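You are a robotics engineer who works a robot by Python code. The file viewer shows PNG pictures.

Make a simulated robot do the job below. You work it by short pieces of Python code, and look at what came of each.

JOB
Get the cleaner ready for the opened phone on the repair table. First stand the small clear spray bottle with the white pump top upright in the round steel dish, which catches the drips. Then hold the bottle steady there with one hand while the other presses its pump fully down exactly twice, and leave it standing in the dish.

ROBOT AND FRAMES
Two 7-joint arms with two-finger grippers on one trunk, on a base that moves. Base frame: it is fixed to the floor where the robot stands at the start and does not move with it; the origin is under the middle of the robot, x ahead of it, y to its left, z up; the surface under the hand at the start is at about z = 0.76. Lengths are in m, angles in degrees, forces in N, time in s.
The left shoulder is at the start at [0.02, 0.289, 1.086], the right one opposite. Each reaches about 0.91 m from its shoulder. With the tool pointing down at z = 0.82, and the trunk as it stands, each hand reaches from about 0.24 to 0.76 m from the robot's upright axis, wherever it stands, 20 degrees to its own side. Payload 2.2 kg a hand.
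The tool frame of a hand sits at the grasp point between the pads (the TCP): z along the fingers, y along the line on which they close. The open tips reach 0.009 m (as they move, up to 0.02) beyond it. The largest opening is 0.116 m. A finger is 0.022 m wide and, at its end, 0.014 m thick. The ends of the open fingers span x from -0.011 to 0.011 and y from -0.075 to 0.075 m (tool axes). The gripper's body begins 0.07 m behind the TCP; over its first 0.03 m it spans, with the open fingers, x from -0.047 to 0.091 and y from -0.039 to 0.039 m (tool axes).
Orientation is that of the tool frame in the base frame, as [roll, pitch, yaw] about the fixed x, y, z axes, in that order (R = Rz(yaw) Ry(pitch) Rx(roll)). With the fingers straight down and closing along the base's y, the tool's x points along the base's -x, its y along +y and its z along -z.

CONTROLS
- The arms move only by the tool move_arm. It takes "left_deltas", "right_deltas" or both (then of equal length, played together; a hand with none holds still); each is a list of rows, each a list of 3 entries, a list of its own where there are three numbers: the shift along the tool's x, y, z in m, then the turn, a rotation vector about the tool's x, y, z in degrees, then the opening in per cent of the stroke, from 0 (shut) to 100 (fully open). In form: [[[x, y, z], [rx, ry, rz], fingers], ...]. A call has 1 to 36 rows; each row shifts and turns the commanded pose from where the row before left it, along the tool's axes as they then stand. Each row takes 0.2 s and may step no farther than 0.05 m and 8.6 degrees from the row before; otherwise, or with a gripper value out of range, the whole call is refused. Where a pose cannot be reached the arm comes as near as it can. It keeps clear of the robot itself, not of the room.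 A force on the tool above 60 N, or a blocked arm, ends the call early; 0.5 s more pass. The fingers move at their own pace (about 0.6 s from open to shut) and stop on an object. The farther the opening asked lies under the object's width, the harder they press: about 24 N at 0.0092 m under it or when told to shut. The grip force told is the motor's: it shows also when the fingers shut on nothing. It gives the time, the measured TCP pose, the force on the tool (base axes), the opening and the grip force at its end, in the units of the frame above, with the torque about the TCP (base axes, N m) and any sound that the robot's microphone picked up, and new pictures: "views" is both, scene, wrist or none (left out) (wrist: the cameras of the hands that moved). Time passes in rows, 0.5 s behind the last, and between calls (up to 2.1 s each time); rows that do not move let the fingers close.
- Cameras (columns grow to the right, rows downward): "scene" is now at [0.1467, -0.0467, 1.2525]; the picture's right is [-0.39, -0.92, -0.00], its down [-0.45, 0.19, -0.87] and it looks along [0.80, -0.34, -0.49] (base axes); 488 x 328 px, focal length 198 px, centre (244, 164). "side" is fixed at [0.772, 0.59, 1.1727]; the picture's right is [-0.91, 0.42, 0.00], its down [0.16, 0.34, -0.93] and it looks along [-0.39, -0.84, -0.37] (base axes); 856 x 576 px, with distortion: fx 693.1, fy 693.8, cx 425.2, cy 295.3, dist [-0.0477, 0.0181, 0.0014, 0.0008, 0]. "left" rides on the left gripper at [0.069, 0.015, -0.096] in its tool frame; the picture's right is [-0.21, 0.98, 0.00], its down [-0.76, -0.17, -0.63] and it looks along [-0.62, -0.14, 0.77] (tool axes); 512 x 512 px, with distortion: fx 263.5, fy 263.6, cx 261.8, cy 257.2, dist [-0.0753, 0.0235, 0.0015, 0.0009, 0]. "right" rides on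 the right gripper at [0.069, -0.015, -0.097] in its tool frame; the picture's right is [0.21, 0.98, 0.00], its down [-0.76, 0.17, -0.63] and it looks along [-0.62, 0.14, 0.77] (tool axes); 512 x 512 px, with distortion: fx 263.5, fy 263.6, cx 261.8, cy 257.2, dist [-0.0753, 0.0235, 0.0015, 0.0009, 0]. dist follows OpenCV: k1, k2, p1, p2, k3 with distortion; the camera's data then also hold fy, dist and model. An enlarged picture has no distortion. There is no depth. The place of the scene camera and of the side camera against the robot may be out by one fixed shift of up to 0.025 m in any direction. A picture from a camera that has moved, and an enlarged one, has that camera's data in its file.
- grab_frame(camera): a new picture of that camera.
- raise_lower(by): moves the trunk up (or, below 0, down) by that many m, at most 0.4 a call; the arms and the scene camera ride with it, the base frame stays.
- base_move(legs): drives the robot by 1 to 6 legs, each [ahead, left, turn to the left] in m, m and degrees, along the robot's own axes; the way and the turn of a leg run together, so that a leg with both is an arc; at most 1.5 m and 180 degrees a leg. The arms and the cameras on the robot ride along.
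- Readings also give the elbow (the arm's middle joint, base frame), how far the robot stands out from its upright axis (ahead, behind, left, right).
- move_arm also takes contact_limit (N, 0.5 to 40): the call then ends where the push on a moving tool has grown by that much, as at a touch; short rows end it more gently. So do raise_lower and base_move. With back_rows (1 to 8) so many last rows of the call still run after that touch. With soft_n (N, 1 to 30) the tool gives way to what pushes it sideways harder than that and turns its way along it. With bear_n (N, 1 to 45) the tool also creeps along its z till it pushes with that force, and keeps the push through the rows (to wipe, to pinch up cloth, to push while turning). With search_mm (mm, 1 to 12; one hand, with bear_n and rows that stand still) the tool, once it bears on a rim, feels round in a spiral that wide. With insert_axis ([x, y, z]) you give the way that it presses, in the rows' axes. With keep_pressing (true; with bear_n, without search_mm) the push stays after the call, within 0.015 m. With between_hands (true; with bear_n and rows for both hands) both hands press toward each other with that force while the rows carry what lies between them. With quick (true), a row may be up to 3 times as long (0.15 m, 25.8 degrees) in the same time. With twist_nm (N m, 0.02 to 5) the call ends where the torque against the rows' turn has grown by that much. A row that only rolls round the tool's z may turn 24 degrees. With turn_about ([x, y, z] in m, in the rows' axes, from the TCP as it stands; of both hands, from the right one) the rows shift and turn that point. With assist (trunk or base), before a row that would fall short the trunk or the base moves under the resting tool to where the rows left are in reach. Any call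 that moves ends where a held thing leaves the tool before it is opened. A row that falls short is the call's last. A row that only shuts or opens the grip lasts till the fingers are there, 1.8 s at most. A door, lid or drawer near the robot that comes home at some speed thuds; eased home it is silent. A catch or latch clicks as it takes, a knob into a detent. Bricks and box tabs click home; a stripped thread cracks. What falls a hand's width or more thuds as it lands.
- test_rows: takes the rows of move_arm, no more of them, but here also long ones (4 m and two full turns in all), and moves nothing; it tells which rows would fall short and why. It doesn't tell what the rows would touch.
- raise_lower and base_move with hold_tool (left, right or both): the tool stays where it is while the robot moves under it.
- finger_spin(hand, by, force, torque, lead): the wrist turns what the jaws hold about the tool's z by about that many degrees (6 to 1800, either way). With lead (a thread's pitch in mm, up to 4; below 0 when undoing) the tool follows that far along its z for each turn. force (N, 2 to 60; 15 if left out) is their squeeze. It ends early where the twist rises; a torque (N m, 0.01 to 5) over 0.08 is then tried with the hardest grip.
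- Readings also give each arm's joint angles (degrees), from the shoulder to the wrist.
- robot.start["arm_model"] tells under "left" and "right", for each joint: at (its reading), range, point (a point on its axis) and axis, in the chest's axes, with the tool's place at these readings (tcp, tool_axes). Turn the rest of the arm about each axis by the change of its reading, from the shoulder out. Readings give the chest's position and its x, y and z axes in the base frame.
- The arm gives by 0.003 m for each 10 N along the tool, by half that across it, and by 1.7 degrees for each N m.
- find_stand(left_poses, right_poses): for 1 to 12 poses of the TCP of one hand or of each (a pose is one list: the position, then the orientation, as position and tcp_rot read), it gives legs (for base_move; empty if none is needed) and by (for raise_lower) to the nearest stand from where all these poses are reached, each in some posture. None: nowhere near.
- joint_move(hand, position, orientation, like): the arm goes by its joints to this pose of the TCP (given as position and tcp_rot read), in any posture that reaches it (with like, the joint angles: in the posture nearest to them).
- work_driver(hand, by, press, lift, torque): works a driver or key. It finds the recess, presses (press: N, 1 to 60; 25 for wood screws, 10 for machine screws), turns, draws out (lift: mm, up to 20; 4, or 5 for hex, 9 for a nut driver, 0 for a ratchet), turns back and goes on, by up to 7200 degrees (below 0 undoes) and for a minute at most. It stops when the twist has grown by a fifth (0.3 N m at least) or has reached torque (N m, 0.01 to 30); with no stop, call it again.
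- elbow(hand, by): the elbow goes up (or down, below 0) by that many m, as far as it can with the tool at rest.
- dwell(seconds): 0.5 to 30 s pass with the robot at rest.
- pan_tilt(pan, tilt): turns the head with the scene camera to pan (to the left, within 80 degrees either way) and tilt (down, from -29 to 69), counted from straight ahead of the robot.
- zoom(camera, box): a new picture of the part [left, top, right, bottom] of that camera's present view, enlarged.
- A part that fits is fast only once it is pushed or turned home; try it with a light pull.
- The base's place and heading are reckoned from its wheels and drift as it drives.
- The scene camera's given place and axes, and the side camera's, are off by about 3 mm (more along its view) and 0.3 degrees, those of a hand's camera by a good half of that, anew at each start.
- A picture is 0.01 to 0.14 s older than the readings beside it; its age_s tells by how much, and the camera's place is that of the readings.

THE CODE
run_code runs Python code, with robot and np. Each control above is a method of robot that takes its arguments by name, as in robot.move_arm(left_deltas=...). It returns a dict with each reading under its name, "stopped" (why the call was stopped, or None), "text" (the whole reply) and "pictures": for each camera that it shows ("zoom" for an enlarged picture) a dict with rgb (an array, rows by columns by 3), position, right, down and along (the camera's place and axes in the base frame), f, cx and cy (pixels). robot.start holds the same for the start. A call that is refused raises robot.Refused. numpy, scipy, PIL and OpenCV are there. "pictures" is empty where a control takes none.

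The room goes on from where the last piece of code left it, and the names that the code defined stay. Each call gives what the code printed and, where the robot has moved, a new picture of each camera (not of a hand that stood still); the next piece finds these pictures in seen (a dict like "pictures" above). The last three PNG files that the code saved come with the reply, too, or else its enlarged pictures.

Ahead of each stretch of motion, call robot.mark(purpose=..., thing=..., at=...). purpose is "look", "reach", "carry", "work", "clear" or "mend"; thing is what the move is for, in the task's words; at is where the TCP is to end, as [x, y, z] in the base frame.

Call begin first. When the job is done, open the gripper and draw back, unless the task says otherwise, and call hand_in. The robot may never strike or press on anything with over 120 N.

Request:
begin()

```text
The code runs in /workdir/runs/start0.
time: 0.0
left_position: [0.5224, 0.1207, 0.9879]
left_tcp_rot: [179.9, -0.1, -179.9]
left_ft_force: [-1.3, -0.3, 0.2]
left_wrist_torque: [-0.02, 0.01, -0.02]
left_finger_gap: 0.1146
left_finger_force: 0.1
left_joint angles: [145.6, -6.2, 19.6, 91.1, -7.4, -54.6, 23.9]
left_elbow: [0.2473, 0.2391, 1.3648]
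right_position: [0.45, -0.414, 1.0111]
right_tcp_rot: [179.9, 0.0, -179.9]
right_ft_force: [-0.6, -0.2, 0.2]
right_wrist_torque: [0.01, 0.0, 0.0]
right_finger_gap: 0.1144
right_finger_force: 0.0
right_joint angles: [161.2, 17.7, -5.7, 107.8, -18.7, -52.4, 0.2]
right_elbow: [0.158, -0.3996, 1.4019]
trunk travel left (down, up): [-0.229, 0.261]
robot x, y, heading: [-0.0013, -0.0011, -0.1]
stands out: [0.577, 0.274, 0.35, 0.488]
chest position: [0.0045, -0.0011, 1.0847]
chest axes: [[1.0, 0.0, -0.0038], [0.0, 1.0, 0.0018], [0.0038, -0.0018, 1.0]]
head pan, tilt: [-23.2, 28.8]
at 0 s; pictures: scene, right, left, side
```

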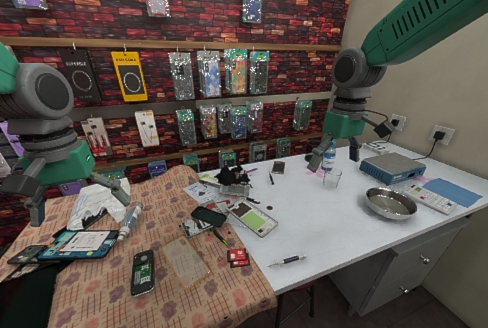

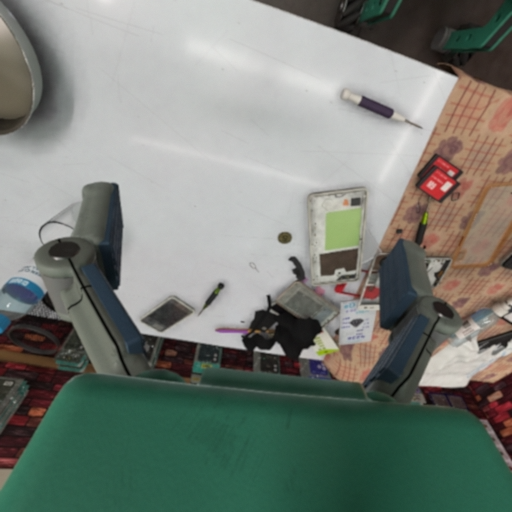

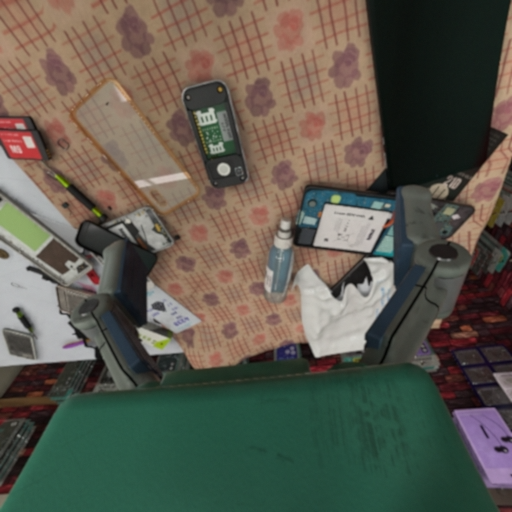

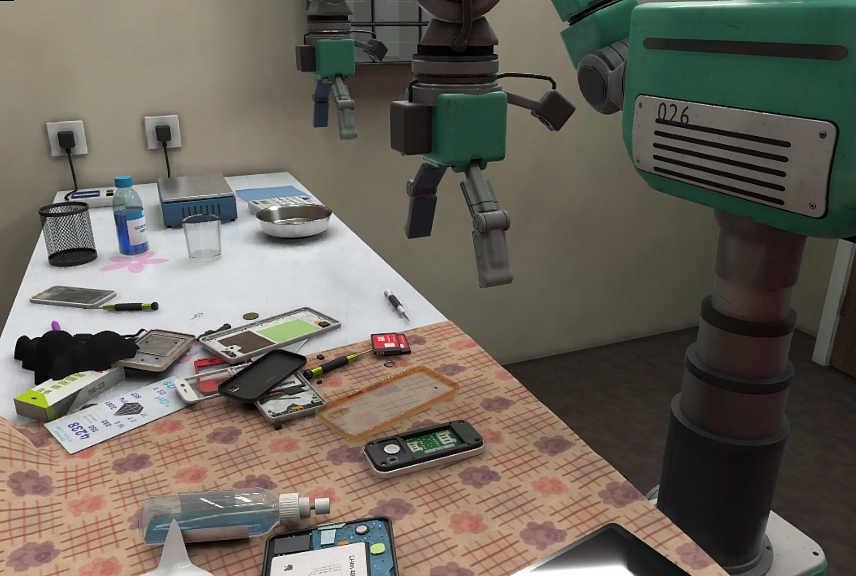

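```python
import json
from PIL import Image
S=robot.start
print(S.keys())
for k,v in S['pictures'].items():
    print(k,{a:b for a,b in v.items() if a!='rgb'})
print(S['arm_model'])
z1=robot.zoom(camera='side',box=[120,440,360,576])
z2=robot.zoom(camera='left',box=[220,200,340,320])
z3=robot.zoom(camera='scene',box=[90,180,170,260])
for z in (z1,z2,z3):
    print({a:b for a,b in z['pictures']['zoom'].items() if a!='rgb'}, z['pictures']['zoom']['rgb'].shape)
```

```text
dict_keys(['stopped', 'text', 'time', 'left_position', 'left_tcp_rot', 'left_ft_force', 'left_wrist_torque', 'left_finger_gap', 'left_finger_force', 'left_joint angles', 'left_elbow', 'right_position', 'right_tcp_rot', 'right_ft_force', 'right_wrist_torque', 'right_finger_gap', 'right_finger_force', 'right_joint angles', 'right_elbow', 'trunk travel left (down, up)', 'robot x, y, heading', 'stands out', 'chest position', 'chest axes', 'head pan, tilt', 'pictures', 'arm_model'])
scene {'position': array([ 0.1467, -0.0467,  1.2525]), 'right': array([-3.940e-01, -9.191e-01, -2.000e-04]), 'down': array([-0.4459,  0.1913, -0.8744]), 'along': array([ 0.8037, -0.3445, -0.4852]), 'f': 197.8, 'cx': 244.0, 'cy': 164.0, 'age_s': 0.049}
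right {'position': array([ 0.3807, -0.4296,  1.1096]), 'right': array([-2.150e-01,  9.766e-01, -1.000e-04]), 'down': array([0.7569, 0.1667, 0.632 ]), 'along': array([ 0.6173,  0.1357, -0.775 ]), 'f': 263.5, 'cx': 261.8, 'cy': 257.2, 'fy': 263.6, 'dist': array([-0.0753,  0.0235,  0.0015,  0.0009,  0.    ]), 'model': 'radial', 'age_s': 0.022}
left {'position': array([0.452 , 0.1384, 1.0849]), 'right': array([0.2151, 0.9766, 0.0012]), 'down': array([ 0.7567, -0.1674,  0.632 ]), 'along': array([ 0.6174, -0.135 , -0.775 ]), 'f': 263.5, 'cx': 261.8, 'cy': 257.2, 'fy': 263.6, 'dist': array([-0.0753,  0.0235,  0.0015,  0.0009,  0.    ]), 'model': 'radial', 'age_s': 0.036}
side {'position': array([0.772 , 0.59  , 1.1727]), 'right': array([-0.9075,  0.4201,  0.    ]), 'down': array([ 0.1567,  0.3385, -0.9278]), 'along': array([-0.3897, -0.842 , -0.373 ]), 'f': 693.1, 'cx': 425.2, 'cy': 295.3, 'fy': 693.8, 'dist': array([-0.0477,  0.0181,  0.0014,  0.0008,  0.    ]), 'model': 'radial', 'age_s': 0.093}
{'left': {'at': [145.63, -6.2, 19.57, 91.09, -7.42, -54.58, 23.92], 'range': [[-66.0, 170.0], [-23.0, 147.0], [-147.0, 147.0], [2.0, 144.0], [-164.0, 164.0], [-115.0, 115.0], [-172.0, 172.0]], 'point': [[0.0159, 0.2176, 0.0007], [0.0159, 0.2905, 0.0006], [0.0768, 0.2789, 0.0904], [0.2428, 0.2413, 0.2827], [0.3412, 0.2021, 0.2464], [0.5122, 0.1262, 0.1152], [0.5126, 0.1261, 0.0602]], 'axis': [[0.0, -1.0, 0.0018], [-0.8276, 0.001, 0.5613], [-0.5581, 0.1066, -0.8229], [0.3344, 0.9365, -0.1054], [-0.7487, 0.3319, 0.5739], [-0.4055, -0.9141, -0.0004], [-0.0065, 0.0025, 1.0]], 'slides': [False, False, False, False, False, False, False], 'tcp': [0.5136, 0.1257, -0.0924], 'tool_axes': [[-1.0, 0.0001, -0.0065], [0.0001, 1.0, -0.0025], [0.0065, -0.0025, -1.0]]}, 'right': {'at': [161.21, 17.7, -5.72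, 107.84, -18.73, -52.35, 0.21], 'range': [[-66.0, 170.0], [-23.0, 147.0], [-147.0, 147.0], [2.0, 144.0], [-164.0, 164.0], [-115.0, 115.0], [-172.0, 172.0]], 'point': [[0.0159, -0.2137, 0.0015], [0.0159, -0.2866, 0.0016], [0.049, -0.3197, 0.1003], [0.1555, -0.3997, 0.3197], [0.2591, -0.4094, 0.2782], [0.4409, -0.409, 0.1398], [0.4412, -0.4091, 0.0848]], 'axis': [[0.0, -1.0, 0.0018], [0.9479, -0.0006, -0.3186], [0.3035, -0.3024, 0.9036], [0.1908, 0.9484, 0.2533], [0.7957, 0.0017, -0.6057], [0.0039, -1.0, 0.0023], [0.0065, -0.0023, -1.0]], 'slides': [False, False, False, False, False, False, False], 'tcp': [0.4422, -0.4095, -0.0678], 'tool_axes': [[-1.0, -0.0003, -0.0065], [-0.0003, 1.0, -0.0023], [0.0065, -0.0023, -1.0]]}}
{'position': array([0.772 , 0.59  , 1.1727]), 'right': array([-0.9075,  0.4201,  0.    ]), 'down': array([ 0.1567,  0.3385, -0.9278]), 'along': array([-0.3897, -0.842 , -0.373 ]), 'f': 2425.7, 'cx': 1084.8, 'cy': -463.5, 'age_s': 0.093} (575, 856, 3)
{'position': array([0.452 , 0.1384, 1.0849]), 'right': array([0.2151, 0.9766, 0.0012]), 'down': array([ 0.7567, -0.1674,  0.632 ]), 'along': array([ 0.6174, -0.135 , -0.775 ]), 'f': 1114.1, 'cx': 177.9, 'cy': 244.4, 'age_s': 0.036} (512, 512, 3)
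{'position': array([ 0.1467, -0.0467,  1.2525]), 'right': array([-3.940e-01, -9.191e-01, -2.000e-04]), 'down': array([-0.4459,  0.1913, -0.8744]), 'along': array([ 0.8037, -0.3445, -0.4852]), 'f': 811.1, 'cx': 711.4, 'cy': -65.6, 'age_s': 0.049} (328, 488, 3)
at 0 s; pictures: 002_zoom.png, 003_zoom.png, 004_zoom.png
```

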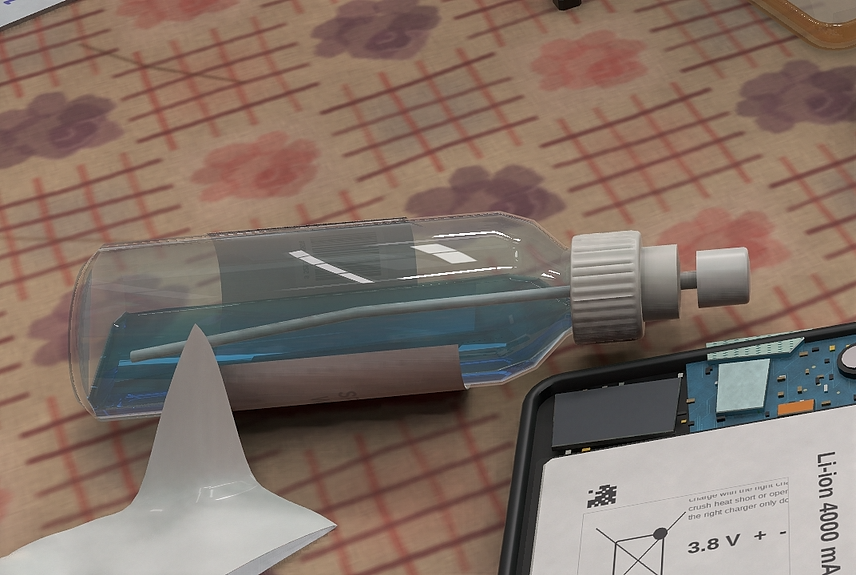

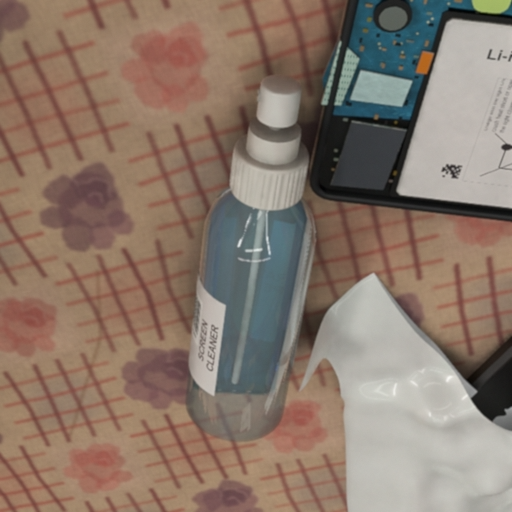

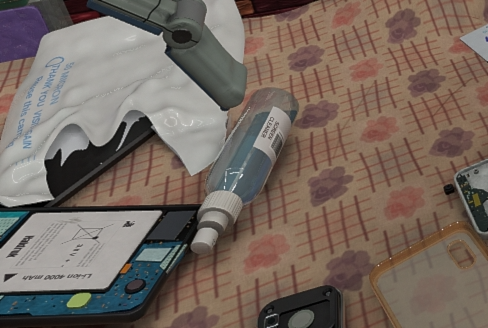

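```python
import cv2
from scipy.spatial.transform import Rotation as Rot
np.set_printoptions(precision=4,suppress=True)
def ray(c,u,v):
    f=c['f'];fy=c.get('fy',f)
    if 'dist' in c and c['dist'] is not None:
        K=np.array([[f,0,c['cx']],[0,fy,c['cy']],[0,0,1.]])
        p=cv2.undistortPoints(np.array([[[u,v]]],float),K,np.array(c['dist'],float))[0,0]
    else: p=[(u-c['cx'])/f,(v-c['cy'])/fy]
    d=p[0]*np.array(c['right'])+p[1]*np.array(c['down'])+np.array(c['along'])
    return np.array(c['position']),d/np.linalg.norm(d)
def onz(c,u,v,z):
    o,d=ray(c,u,v);return o+d*(z-o[2])/d[2]
def proj(c,P):
    P=np.atleast_2d(np.array(P,float))-np.array(c['position'])
    X=np.stack([P@c['right'],P@c['down'],P@c['along']],1)
    f=c['f'];fy=c.get('fy',f)
    K=np.array([[f,0,c['cx']],[0,fy,c['cy']],[0,0,1.]])
    d=np.array(c.get('dist',np.zeros(5)),float)
    return cv2.projectPoints(X,np.zeros(3),np.zeros(3),K,d)[0][:,0]
def tri(*rs):
    A=np.zeros((3,3));b=np.zeros(3)
    for o,d in rs:
        M=np.eye(3)-np.outer(d,d);A+=M;b+=M@o
    p=np.linalg.solve(A,b)
    return p,[float(np.linalg.norm(np.cross(p-o,d))) for o,d in rs]
Z=lambda z:z['pictures']['zoom']
a,b,c=Z(z1),Z(z2),Z(z3)
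print('top',tri(ray(a,749,276),ray(b,281,85)),tri(ray(b,281,85),ray(c,201,246)),tri(ray(a,749,276),ray(b,281,85),ray(c,201,246)))
print('collar',tri(ray(a,605,286),ray(b,268,178)),tri(ray(b,268,178),ray(c,219,210)))
print('phone orange',tri(ray(a,796,407),ray(b,425,63)),tri(ray(b,425,63),ray(c,115,270)))
for zz in (0.76,0.78):
  print(zz,onz(b,281,85,zz),onz(b,235,420,zz), onz(a,749,276,zz),onz(a,80,335,zz))
z4=robot.zoom(camera='side',box=[150,160,350,280])
z5=robot.zoom(camera='scene',box=[320,150,470,240])
z6=robot.zoom(camera='right',box=[0,0,160,160])
```

```text
top (array([0.6409, 0.1276, 0.7863]), [0.00652015070742326, 0.0065201507074232066]) (array([0.6345, 0.128 , 0.793 ]), [0.0048297480056993915, 0.004829748005699365]) (array([0.6417, 0.1276, 0.7877]), [0.005355438608187181, 0.007739306810511531, 0.0024620133038601626])
collar (array([0.6742, 0.118 , 0.7874]), [0.006120788237898948, 0.006120788237898925]) (array([0.6692, 0.1194, 0.7904]), [0.00355241467531863, 0.003552414675318715])
phone orange (array([0.644 , 0.1723, 0.7842]), [0.006509502887735111, 0.006509502887735087]) (array([0.6271, 0.1721, 0.8034]), [0.001747484102659363, 0.00174748410265955])
0.76 [0.6506 0.1306 0.76  ] [0.8117 0.0848 0.76  ] [0.6359 0.0885 0.76  ] [0.795  0.0397 0.76  ]
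0.78 [0.6384 0.1311 0.78  ] [0.7896 0.0881 0.78  ] [0.6425 0.1128 0.78  ] [0.7939 0.0664 0.78  ]
at 0 s; pictures: 005_zoom.png, 006_zoom.png, 007_zoom.png
```

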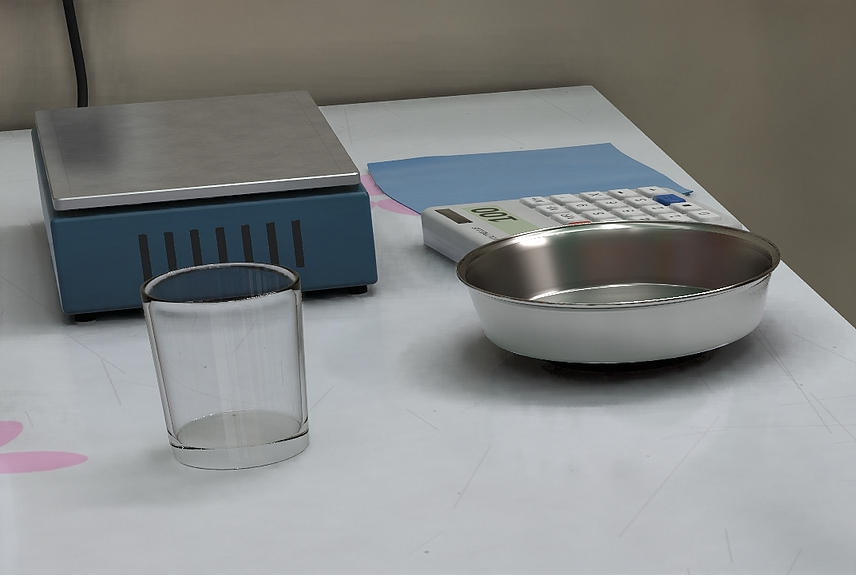

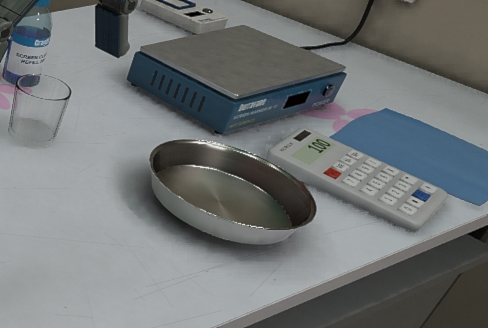

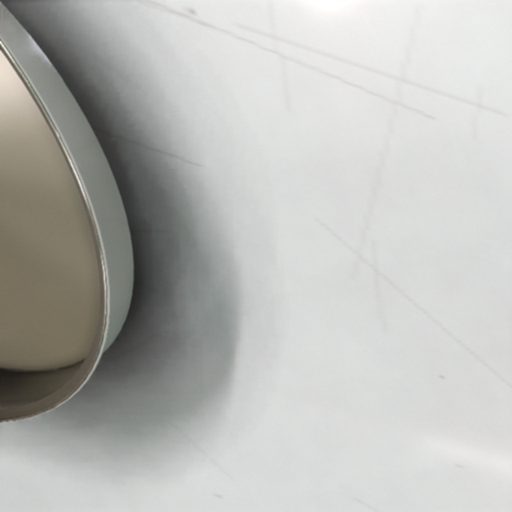

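```python
def tiles(cam,x0,y0,x1,y1,w,h):
    out=[]
    nx=int(np.ceil((x1-x0)/(w*0.9)));ny=int(np.ceil((y1-y0)/(h*0.9)))
    for x in np.linspace(x0,x1-w,nx):
        for y in np.linspace(y0,y1-h,ny):
            out.append(Z(robot.zoom(camera=cam,box=[int(x),int(y),int(x)+w,int(y)+h])))
    return out
T={}
T['left']=tiles('left',0,0,512,380,190,190)
T['right']=tiles('right',0,0,512,380,190,190)
T['scene']=tiles('scene',0,130,488,328,122,82)
T['side']=tiles('side',0,160,740,576,330,222)
def ortho(ts,z,xr=(0.2,1.0),yr=(-1.2,0.45),res=0.0007):
    xs=np.arange(xr[1],xr[0],-res);ys=np.arange(yr[1],yr[0],-res)
    Y,X=np.meshgrid(ys,xs)
    out=np.zeros(X.shape+(3,),np.uint8);best=np.full(X.shape,-1.);idx=np.full(X.shape,-1)
    for i,c in enumerate(ts):
        P=np.stack([X,Y,np.full_like(X,z)],-1)-c['position']
        d=P@c['along'];u=P@c['right']/d*c['f']+c['cx'];v=P@c['down']/d*c['f']+c['cy']
        H,W=c['rgb'].shape[:2]
        m=np.minimum(np.minimum(u,W-1-u),np.minimum(v,H-1-v));m[d<=0]=-1
        im=cv2.remap(c['rgb'],u.astype(np.float32),v.astype(np.float32),cv2.INTER_LINEAR)
        s=(m>best)&(m>0);out[s]=im[s];best[s]=m[s];idx[s]=i
    return out,xs,ys
O={k:ortho(T[k],0.76) for k in T}
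Image.fromarray(np.maximum(O['left'][0],0)).resize((1178,571)).save('ol.png')
Image.fromarray(np.vstack([O['left'][0],O['right'][0]])).resize((1178,1142)).save('o1.png')
Image.fromarray(np.vstack([O['scene'][0],O['side'][0]])).resize((1178,1142)).save('o2.png')
print({k:len(v) for k,v in T.items()})
```

```text
{'left': 9, 'right': 9, 'scene': 15, 'side': 9}
at 0 s; pictures: ol.png, o1.png, o2.png
```

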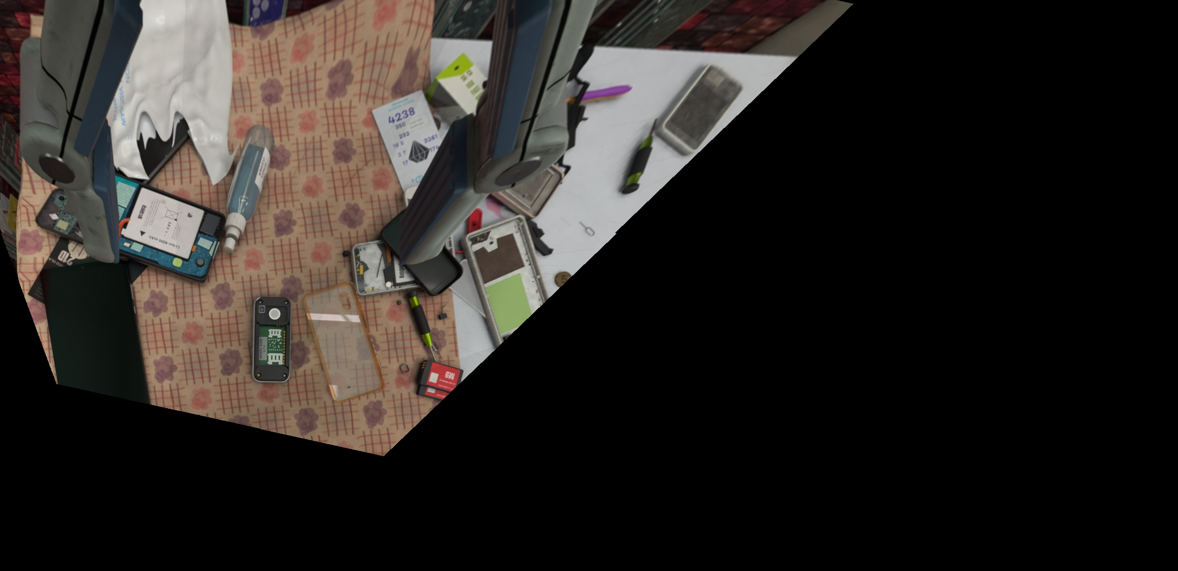

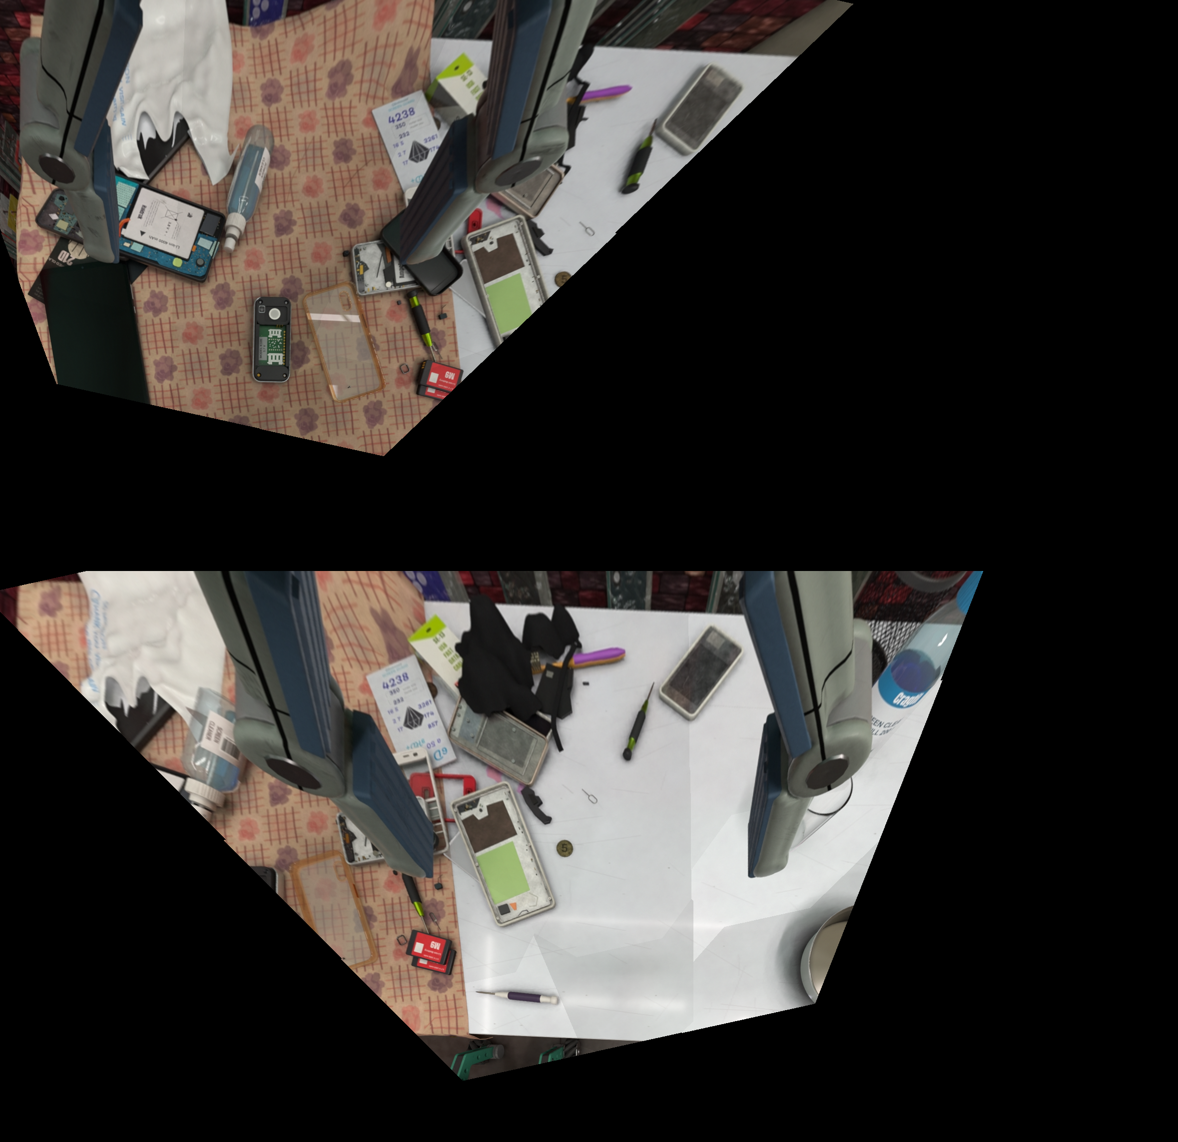

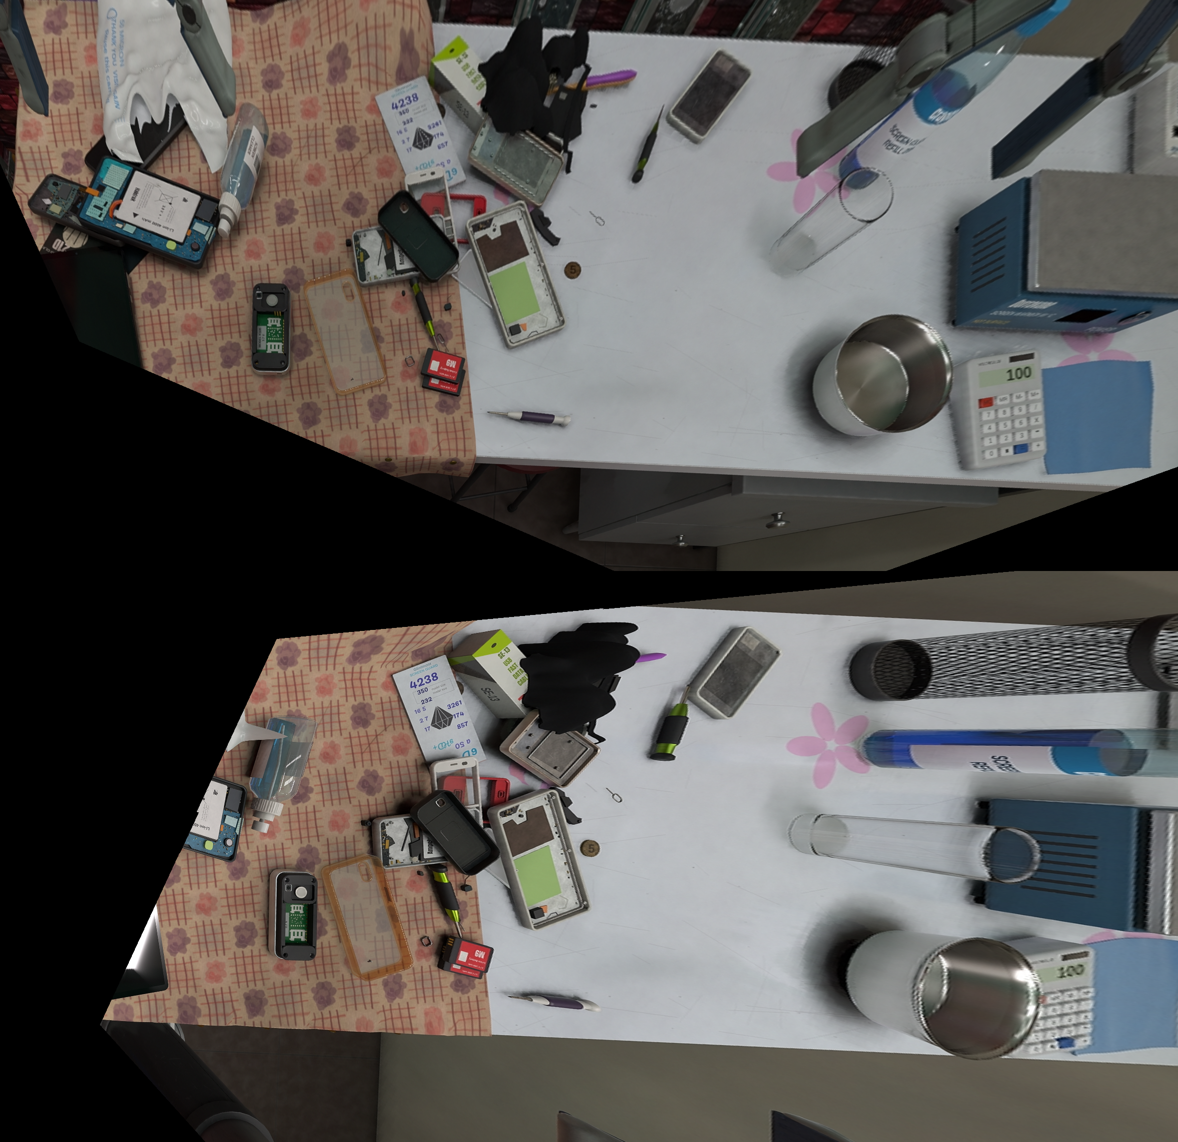

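```python
from scipy.optimize import least_squares
def prep(im):
    g=cv2.cvtColor(im,cv2.COLOR_RGB2GRAY).astype(np.float32)
    g=np.log(g+10)
    return cv2.GaussianBlur(g,(0,0),1.2)-cv2.GaussianBlur(g,(0,0),8)
G={k:prep(O[k][0]) for k in O}
V={k:(O[k][0].sum(2)>0) for k in O}
xs,ys=O['left'][1],O['left'][2]
M=[]
names=['left','right','scene','side']
hw=28;sr=65
for i,A in enumerate(names):
  for B in names[i+1:]:
    n=0
    for r in range(100,1040,35):
      for cc in range(100,2250,35):
        if not V[A][r-hw:r+hw,cc-hw:cc+hw].all() or not V[B][r,cc]: continue
        t=G[A][r-hw:r+hw+1,cc-hw:cc+hw+1]
        if t.std()<0.02: continue
        s=G[B][r-hw-sr:r+hw+sr+1,cc-hw-sr:cc+hw+sr+1]
        R=cv2.matchTemplate(s,t,cv2.TM_CCOEFF_NORMED)
        _,mx,_,loc=cv2.minMaxLoc(R)
        if mx<0.8 or min(loc)==0 or max(loc)==2*sr: continue
        x,y=loc
        dx=0.5*(R[y,x-1]-R[y,x+1])/(R[y,x-1]-2*R[y,x]+R[y,x+1]);dy=0.5*(R[y-1,x]-R[y+1,x])/(R[y-1,x]-2*R[y,x]+R[y+1,x])
        M.append((A,B,np.array([xs[r],ys[cc],.76]),np.array([xs[r]-(y+dy-sr)*.0007,ys[cc]-(x+dx-sr)*.0007,.76])));n+=1
    print(A,B,n)
C0={k:np.array(S['pictures'][k]['position']) for k in names}
ia=np.array([names.index(m[0]) for m in M]);ib=np.array([names.index(m[1]) for m in M])
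da=np.array([m[2]-C0[m[0]] for m in M]);db=np.array([m[3]-C0[m[1]] for m in M])
def unpack(p):
    z=p[0];sh=p[1:4];q=p[4:].reshape(4,6)
    pos=np.array([C0[k]+q[i,:3]+(sh if i>=2 else 0) for i,k in enumerate(names)])
    Rs=Rot.from_rotvec(q[:,3:]).as_matrix()
    return z,pos,Rs,q
def res(p,raw=False):
    z,pos,Rs,q=unpack(p)
    def hit(i,d):
        d=np.einsum('nij,nj->ni',Rs[i],d);o=pos[i]
        return (o+d*((z-o[:,2])/d[:,2])[:,None])[:,:2]
    e=hit(ia,da)-hit(ib,db)
    if raw: return e
    sg=np.array([[.0017]*3+[np.radians(.17)]*3]*2+[[.003]*3+[np.radians(.3)]*3]*2)
    return np.r_[(e*W[:,None]).ravel()/0.001,(q/sg).ravel(),p[1:4]/0.02]
p=np.r_[0.76,np.zeros(27)];W=np.ones(len(M))
for it in range(12):
    p=least_squares(res,p).x
    e=np.linalg.norm(res(p,True),axis=1);W=1/(1+(e/max(0.0006,0.01/2**it))**2)
print(p[:4],p[4:].reshape(4,6),np.median(e),(e<0.001).sum(),len(e))
ztab,CP,CR,_=unpack(p)
for A,B in [('left','right'),('left','scene'),('left','side'),('right','scene'),('right','side'),('scene','side')]:
    s=np.array([m[0]==A and m[1]==B for m in M]);print(A,B,np.median(e[s]) if s.any() else None)
```

```text
left right 81
left scene 280
left side 131
right scene 179
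right side 71
scene side 236
[ 0.7609 -0.0052  0.0078 -0.0112] [[-0.0011  0.0006  0.0021 -0.0009 -0.0009  0.0014]
 [ 0.0011 -0.0006 -0.002   0.0004  0.0042 -0.0033]
 [ 0.0012  0.0003 -0.0004 -0.0049 -0.0031 -0.0022]
 [-0.0013 -0.0002  0.0001 -0.0005  0.0003 -0.0005]] 0.0018482488308297525 415 978
left right 0.004789743114412056
left scene 0.0009401274271207141
left side 0.0002943254748357102
right scene 0.001832542643786573
right side 0.005515732728831612
scene side 0.004637927328225315
at 0 s; pictures: none, as the robot has not moved
```

```python
def tri_all(p):
    z,pos,Rs,q=unpack(p)
    d1=np.einsum('nij,nj->ni',Rs[ia],da);d2=np.einsum('nij,nj->ni',Rs[ib],db)
    d1/=np.linalg.norm(d1,axis=1)[:,None];d2/=np.linalg.norm(d2,axis=1)[:,None]
    n=np.cross(d1,d2);nn=np.linalg.norm(n,axis=1);w=pos[ib]-pos[ia]
    gap=(w*n).sum(1)/nn
    t=(np.cross(w,d2)*n).sum(1)/nn**2
    return gap,pos[ia]+d1*t[:,None]
sg=np.array([[.0017]*3+[np.radians(.17)]*3]*2+[[.003]*3+[np.radians(.3)]*3]*2)
def res2(p):
    g,P=tri_all(p)
    return np.r_[g*W/0.0005,(p[4:].reshape(4,6)/sg).ravel(),p[1:4]/0.02,p[0]-.76]
p2=np.r_[0.76,np.zeros(27)];W=np.ones(len(M))
for it in range(12):
    p2=least_squares(res2,p2).x
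    g,P=tri_all(p2);W=1/(1+(g/max(0.0006,0.02/1.6**it))**2)
print(p2[:4],p2[4:].reshape(4,6))
for A,B in [('left','right'),('left','scene'),('left','side'),('right','scene'),('right','side'),('scene','side')]:
    s=np.array([m[0]==A and m[1]==B for m in M]);c_=s&(P[:,1]>-0.12)&(abs(g)<.001);w_=s&(P[:,1]<-0.33)&(abs(g)<.001)
    print(A,B,np.median(abs(g[s])),'cloth z',np.percentile(P[c_,2],[10,25,50,75]),'white',np.percentile(P[w_,2],[10,25,50,75]) if w_.any() else None)
```

```text
[ 0.76   -0.0056  0.007  -0.0102] [[-0.0014  0.0003  0.0025 -0.003  -0.0014  0.0006]
 [ 0.0015 -0.0004 -0.0024  0.0005  0.003  -0.0026]
 [ 0.0011  0.0006 -0.0006 -0.0056 -0.0034 -0.0026]
 [-0.0012 -0.0004  0.0003 -0.0002  0.0002 -0.0006]]
left right 0.00021183792605921798 cloth z [0.7618 0.7618 0.7619 0.762 ] white [0.7594 0.7622 0.7668 0.769 ]
left scene 0.00013041673294207943 cloth z [0.7613 0.7616 0.7618 0.7646] white [0.7593 0.7632 0.7673 0.7682]
left side 0.0001319377464442807 cloth z [0.7617 0.7618 0.7619 0.762 ] white [0.7603 0.7606 0.7611 0.7623]
right scene 0.00021711964421410444 cloth z [0.7619 0.7619 0.762  0.7628] white [0.7605 0.7616 0.7651 0.7658]
right side 0.00047369619526331204 cloth z [0.7618 0.7618 0.7619 0.7639] white [0.7606 0.7611 0.7613 0.7623]
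scene side 0.000244711965694447 cloth z [0.7617 0.7617 0.7617 0.7618] white [0.7566 0.7607 0.7617 0.7635]
at 0 s; pictures: none, as the robot has not moved
```

```python
_,CP,CR,Q=unpack(p2)
def rotm(e): return Rot.from_euler('xyz',e,degrees=True).as_matrix()
def camR(c): return np.stack([c['right'],c['down'],c['along']],1)
def fix(c,k):
    i=names.index(k);c=dict(c)
    R0=camR(S['pictures'][k]);R1=camR(c);D=R1@R0.T
    if k in('left','right'): c['position']=np.array(c['position'])+D@(CP[i]-C0[k])
    else: c['position']=np.array(c['position'])+(CP[i]-C0[k])
    Rn=D@CR[i]@R0
    c['right'],c['down'],c['along']=Rn.T
    return c
def zm(k,box): return fix(Z(robot.zoom(camera=k,box=[int(v) for v in box])),k)
a,b,c=fix(Z(z1),'side'),fix(Z(z2),'left'),fix(Z(z3),'scene')
print('top',tri(ray(a,749,276),ray(b,281,85),ray(c,201,246)))
print('collar',tri(ray(a,605,286),ray(b,268,178),ray(c,219,210)))
print('phone orange',tri(ray(a,796,407),ray(b,425,63)))
print('mailer tip',tri(ray(a,197,325),ray(b,300,389)))
print('mailer tip2',tri(ray(a,336,524),ray(b,373,273),ray(c,195,176)))
d1=zm('side',[235,180,355,260]);d2=zm('scene',[355,180,425,227])
a2=zm('side',[240,470,350,544])
Image.fromarray(d1['rgb']).save('d1.png');Image.fromarray(d2['rgb']).resize((976,656),Image.BICUBIC).save('d2.png');Image.fromarray(a2['rgb']).save('a2.png')
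```

```text
top (array([0.639 , 0.1304, 0.7801]), [0.0007599978821591576, 0.00012918467711621907, 0.000830367253695131])
collar (array([0.6717, 0.1211, 0.7811]), [0.0005427696810743214, 0.0016023765541585328, 0.0010988246013048228])
phone orange (array([0.642 , 0.1763, 0.778 ]), [5.617660521064537e-05, 5.6176605210581146e-05])
mailer tip (array([0.7611, 0.1171, 0.7975]), [0.0002931508494319799, 0.00029315084943177936])
mailer tip2 (array([0.7407, 0.1503, 0.761 ]), [0.0003837007991554341, 0.0014476494920513587, 0.0013280508019948764])
at 0 s; pictures: d1.png, d2.png, a2.png
```

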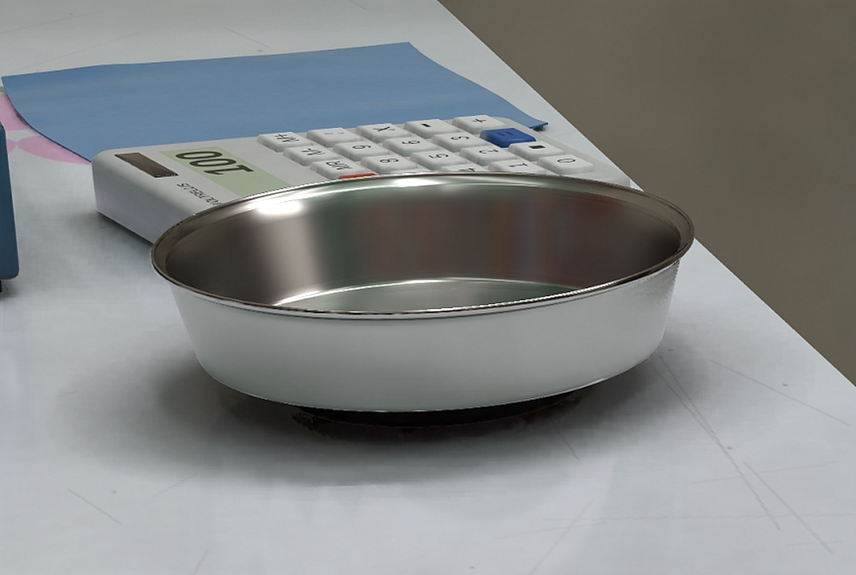

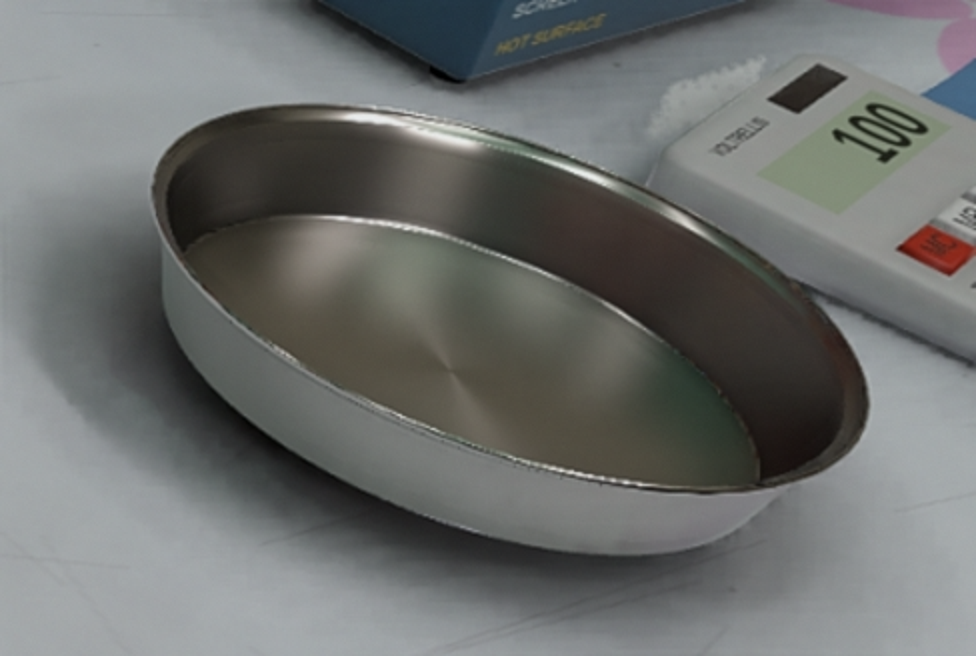

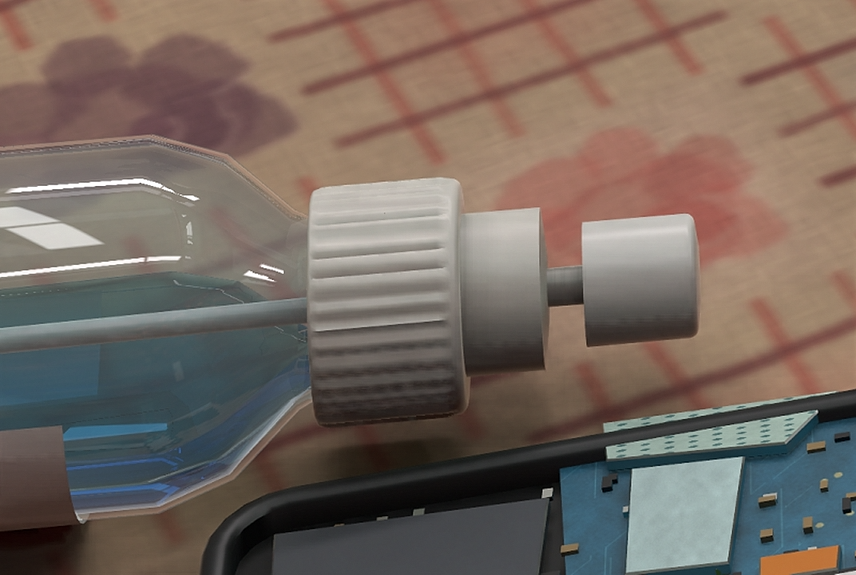

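```python
rim1=[(151,256),(200,213),(300,185),(430,172),(560,175),(650,194),(694,234),(650,276),(560,303),(400,319),(280,313),(190,291)]
rim2=[(150,195),(190,130),(300,103),(450,120),(600,168),(750,250),(850,345),(869,410),(820,472),(700,494),(550,474),(400,417),(250,330),(180,260)]
flo2=[(190,245),(240,223),(310,215),(400,225),(500,253),(600,298),(690,363),(740,420),(760,470)]
flo1=[(275,304),(330,290),(400,281),(480,278),(560,285)]
h=lambda uv:((uv[0]+.5)/2-.5,(uv[1]+.5)/2-.5)
def rr(q):
    x,y,z,r,zf,rf=q
    e=[np.linalg.norm(onz(d1,*uv,z)[:2]-[x,y])-r for uv in rim1]+[np.linalg.norm(onz(d2,*h(uv),z)[:2]-[x,y])-r for uv in rim2]
    e+=[np.linalg.norm(onz(d1,*uv,zf)[:2]-[x,y])-rf for uv in flo1]+[np.linalg.norm(onz(d2,*h(uv),zf)[:2]-[x,y])-rf for uv in flo2]
    e+=list(onz(d2,*h((450,371)),zf)[:2]-[x,y])
    return e
s=least_squares(rr,[.45,-.75,.8,.075,.775,.06]);print(s.x,np.abs(s.fun).max())
DISH=s.x
# bottle axis from silhouettes
def linedist(o,d,P,ax):
    n=np.cross(d,ax);return abs((P-o)@n)/np.linalg.norm(n)
sil=[(a,(130,243),0),(a,(480,213),0),(a,(130,418),0),(a,(490,386),0),(b,(204,230),0),(b,(188,385),0),(b,(314,255),0),(b,(287,400),0),
 (a2,(330,186),1),(a2,(440,178),1),(a2,(335,425),1),(a2,(450,416),1),(b,(233,160),1),(b,(307,172),1),
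 (a2,(590,221),2),(a2,(680,214),2),(a2,(595,346),2),(a2,(685,338),2),(b,(259,100),2),(b,(300,103),2)]
def rb(q):
    P=np.array([0.64,q[0],q[1]]);ax=np.array([1,q[2],q[3]]);ax/=np.linalg.norm(ax)
    return [linedist(*ray(c_,*uv),P,ax)-q[4+k] for c_,uv,k in sil]
s=least_squares(rb,[.13,.78,-.28,0,.02,.012,.007]);q=s.x;print(q,np.abs(s.fun).max())
P0=np.array([0.64,q[0],q[1]]);ax=np.array([1,q[2],q[3]]);ax/=np.linalg.norm(ax)
def along(c_,uv):
    p,_=tri(ray(c_,*uv),(P0,ax));return (p-P0)@ax
for n,c_,uvs in [('top',a2,[(694,216),(697,336)]),('head bottom',a2,[(582,222),(587,347)]),('sleeve top',a2,[(541,208),(545,369)]),('collar top',a2,[(460,180),(467,412)]),('collar bot',a2,[(311,189),(318,425)]),('shoulder',a2,[(152,135),(165,514)]),('bottom',a,[(88,262),(80,402)])]:
    print(n,[round(along(c_,uv),4) for uv in uvs])
print(np.degrees(np.arctan2(ax[1],ax[0])))
for n,(u,v) in {'phone corner':(311,185),'phone edge':(345,10),'phone edge2':(500,218)}.items(): print(n,onz(b,u,v,0.775))
d4,d5=fix(Z(z4),'side'),fix(Z(z5),'scene')
print('glass top',tri(ray(d4,221,283),ray(d5,40,87)))
print('heater corner',tri(ray(d4,358,173),ray(d5,240,94)),tri(ray(d4,53,198),ray(d5,141,48)))
```

```text
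[ 0.4393 -0.7247  0.8018  0.076   0.7733  0.0633] 0.0033345145401820347
[ 0.1305  0.7803 -0.2912  0.0109  0.0197  0.0125  0.0066] 0.00027744186168866813
top [np.float64(-0.0016), np.float64(-0.0013)]
head bottom [np.float64(0.0107), np.float64(0.0107)]
sleeve top [np.float64(0.0151), np.float64(0.0153)]
collar top [np.float64(0.0238), np.float64(0.0238)]
collar bot [np.float64(0.0399), np.float64(0.0398)]
shoulder [np.float64(0.0568), np.float64(0.0561)]
bottom [np.float64(0.1507), np.float64(0.1516)]
-16.234715487845428
phone corner [0.6841 0.1343 0.775 ]
phone edge [0.6199 0.154  0.775 ]
phone edge2 [0.7129 0.1979 0.775 ]
glass top (array([ 0.6287, -0.6381,  0.8349]), [0.00046434673921605434, 0.00046434673921594315])
heater corner (array([ 0.5315, -0.8743,  0.8216]), [0.0007460721798117477, 0.0007460721798117419]) (array([ 0.6739, -0.8771,  0.8208]), [0.0017187845087962236, 0.0017187845087959634])
at 0 s; pictures: none, as the robot has not moved
```

```python
f1=zm('right',[300,0,512,212]);f2=zm('scene',[250,168,488,328]);f3=zm('side',[440,296,856,576])
Image.fromarray(f1['rgb']).save('f1.png');Image.fromarray(np.clip(255*(f2['rgb']/255.)**0.6,0,255).astype(np.uint8)).resize((976,656),Image.BICUBIC).save('f2.png');Image.fromarray(f3['rgb']).save('f3.png')
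```

```text
at 0 s; pictures: f1.png, f2.png, f3.png
```

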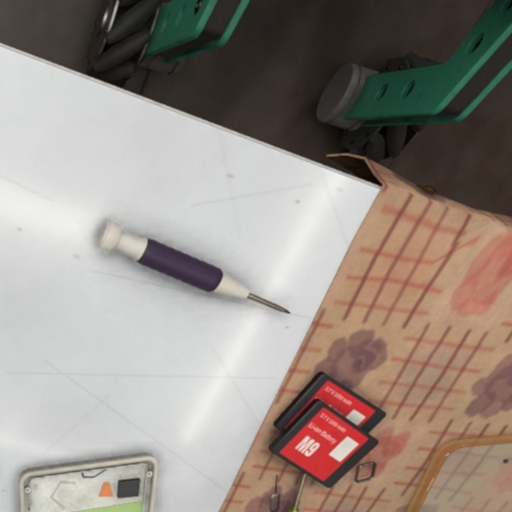

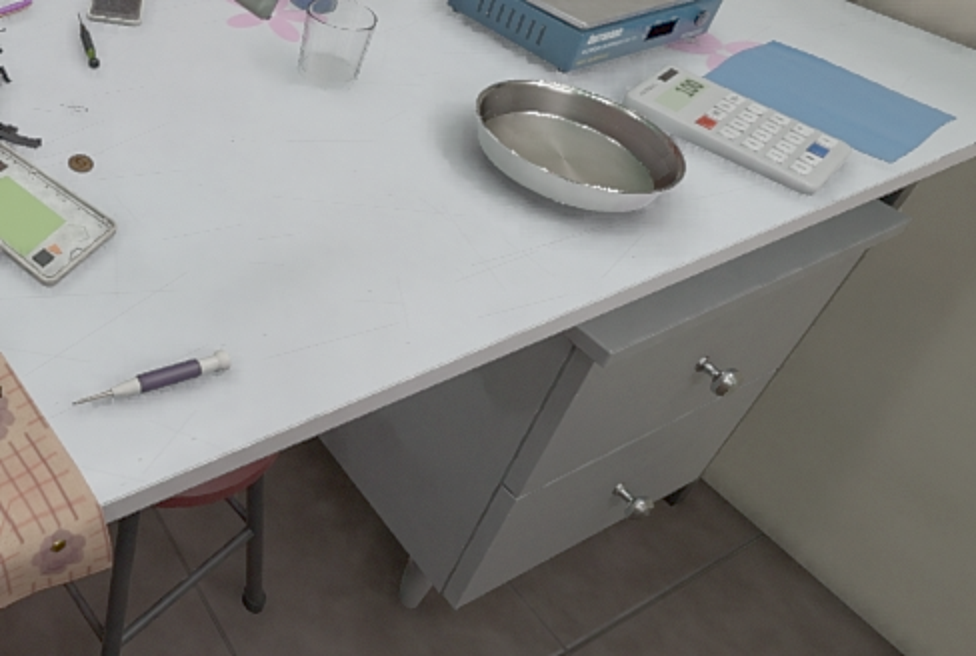

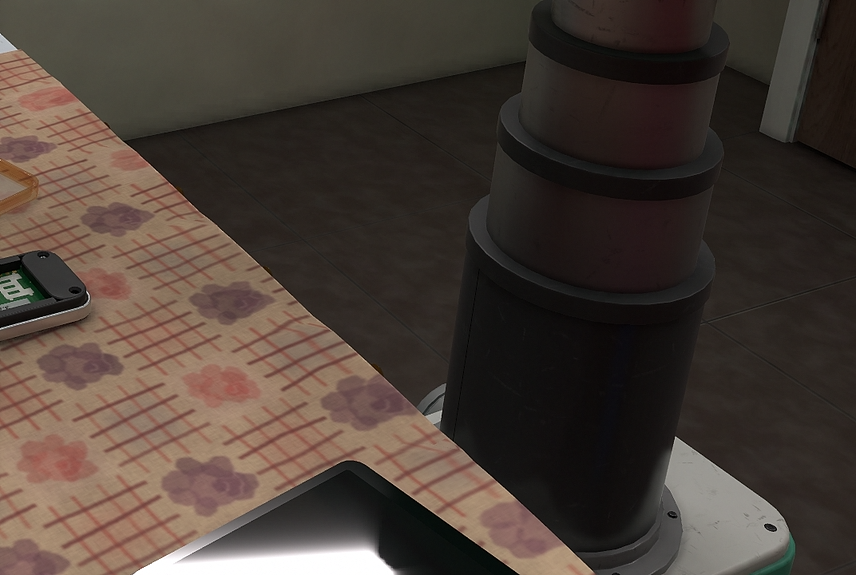

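```python
for n,uv,z in [('cab leg',(412,603),0),('cab leg2',(675,503),0),('wall1',(700,478),0),('wall2',(900,655),0),('stool leg',(254,610),0),('stool near leg (cut)',(112,656),0.08),('cab bottom corner',(458,608),0.1),('cab top corner',(603,355),0.68)]:
    print(n,onz(f2,*h(uv),z))
print('wheel',onz(f1,325,105,0.08),onz(f1,365,155,0.04),onz(f1,110,78,0.04))
print('wall side',onz(f3,125,138,0),onz(f3,520,62,0))
AM=S['arm_model']
def fk(hand,qd,st=None):
    m=AM[hand];Tm=np.eye(4);pts=[];axs=[]
    for i in range(7):
        p_=np.array(m['point'][i]);w=np.array(m['axis'][i]);w=w/np.linalg.norm(w)
        pts.append(Tm[:3,:3]@p_+Tm[:3,3]);axs.append(Tm[:3,:3]@w)
        R=Rot.from_rotvec(w*np.radians(qd[i]-m['at'][i])).as_matrix()
        E=np.eye(4);E[:3,:3]=R;E[:3,3]=p_-R@p_;Tm=Tm@E
    P=Tm[:3,:3]@np.array(m['tcp'])+Tm[:3,3];R=Tm[:3,:3]@np.array(m['tool_axes']).T
    st=st or S;Cc=np.array(st['chest axes']).T;cp=np.array(st['chest position'])
    return cp+Cc@P,Cc@R,np.array(pts)@Cc.T+cp,np.array(axs)@Cc.T
def ik(hand,q0,P,R,st=None):
    q_=np.array(q0,float);rg=np.array(AM[hand]['range'])
    for it in range(60):
        p_,R_,pts,axs=fk(hand,q_,st)
        e=np.r_[P-p_,Rot.from_matrix(R@R_.T).as_rotvec()*0.3]
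        if np.linalg.norm(e)<1e-5:break
        J=np.vstack([np.cross(axs,p_-pts).T,axs.T*0.3])
        q_=np.clip(q_+np.degrees(J.T@np.linalg.solve(J@J.T+1e-4*np.eye(6),e)),rg[:,0],rg[:,1])
    return q_,np.linalg.norm(e),pts[3]
TILT=np.radians(18)
axh=np.array([ax[0],ax[1],0]);axh/=np.linalg.norm(axh)
def Rhold(u,w,t=TILT):
    z=np.cos(t)*w-np.sin(t)*u;x=np.cos(t)*u+np.sin(t)*w
    return np.stack([x,np.cross(z,x),z],1)
Rg=Rhold(-axh,np.array([0,0,-1.]))
Pg=P0+ax*0.073;Pg[2]=0.786
def Rup(psi): return Rhold(np.array([0,0,1.]),np.array([np.cos(np.radians(psi)),np.sin(np.radians(psi)),0]))
def pose(st,hand): return np.array(st[hand+'_position']),rotm(st[hand+'_tcp_rot'])
def interp(A,B,n,ease=False):
    rv=Rot.from_matrix(A[1].T@B[1]).as_rotvec()
    ts=np.arange(1,n+1)/n
    if ease: ts=0.5*ts+0.5*(0.5-0.5*np.cos(np.pi*ts))
    return [(A[0]+(B[0]-A[0])*t,A[1]@Rot.from_rotvec(rv*t).as_matrix()) for t in ts]
def rows(start,path,grip):
    out=[];p_,R_=start
    gs=np.broadcast_to(grip,(len(path),))
    for (P,R),g_ in zip(path,gs):
        out.append([[float(v) for v in R_.T@(P-p_)],[float(v) for v in Rot.from_matrix(R_.T@R).as_rotvec(degrees=True)],float(g_)]);p_,R_=P,R
    return out
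L0=pose(S,'left')
for psi in (-55,-70):
    path=interp(L0,(Pg,Rg),6)+interp((Pg,Rg),(Pg+[-.03,0,.12],Rg),3)+interp((Pg+[-.03,0,.12],Rg),(np.array([.45,-.18,.93]),Rup(psi)),20)
    q_=S['left_joint angles']
    for i,(P,R) in enumerate(path):
        q_,e,el=ik('left',q_,P,R)
        if i in(5,8,13,18,23,28):print(i,q_.round(0),round(e,4),el)
    print(robot.test_rows(left_deltas=rows(L0,path,60))['text'])
```

```text
cab leg [ 0.4168 -0.7961  0.    ]
cab leg2 [ 0.3572 -1.2593  0.    ]
wall1 [ 0.3647 -1.3338  0.    ]
wall2 [ 0.1287 -1.3202  0.    ]
stool leg [ 0.4936 -0.5969  0.    ]
stool near leg (cut) [ 0.4999 -0.3741  0.08  ]
cab bottom corner [ 0.3685 -0.7824  0.1   ]
cab top corner [ 0.3312 -0.6612  0.68  ]
wheel [0.236  0.0918 0.08  ] [0.2661 0.2028 0.04  ] [ 0.2675 -0.1879  0.04  ]
wall side [-0.4234 -1.3094  0.    ] [-1.3115 -1.2596  0.    ]
5 [106.  -9.  15.  52. -18. -37.   7.] 0.0 [0.374  0.227  1.1531]
8 [123.  -7.  18.  67. -17. -40.   9.] 0.0 [0.3387 0.2373 1.2574]
13 [124.  -4.  25.  73.   1. -40.  29.] 0.0 [0.3355 0.2531 1.2672]
18 [124.   2.  35.  87.  18. -25.  45.] 0.0 [0.3366 0.2869 1.2688]
23 [108.  14.  59. 102.  31.   9.  51.] 0.0 [0.3671 0.3499 1.1841]
28 [ 76.   9.  88. 111.  11.  49.  72.] 0.0 [0.3733 0.3172 0.995 ]
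every row is in reach
5 [106.  -9.  15.  52. -18. -37.   7.] 0.0 [0.374  0.227  1.1531]
8 [123.  -7.  18.  67. -17. -40.   9.] 0.0 [0.3387 0.2373 1.2574]
13 [123.  -5.  25.  69.  -0. -46.  28.] 0.0 [0.3389 0.2455 1.2593]
18 [123.  -0.  33.  80.  17. -37.  44.] 0.0 [0.3405 0.2703 1.2609]
23 [115.   8.  49.  95.  34. -13.  50.] 0.0 [0.359  0.3183 1.2199]
28 [ 77.  13.  89. 107.  25.  29.  55.] 0.0 [0.3726 0.3427 1.0044]
every row is in reach
at 0 s; pictures: scene, side
```

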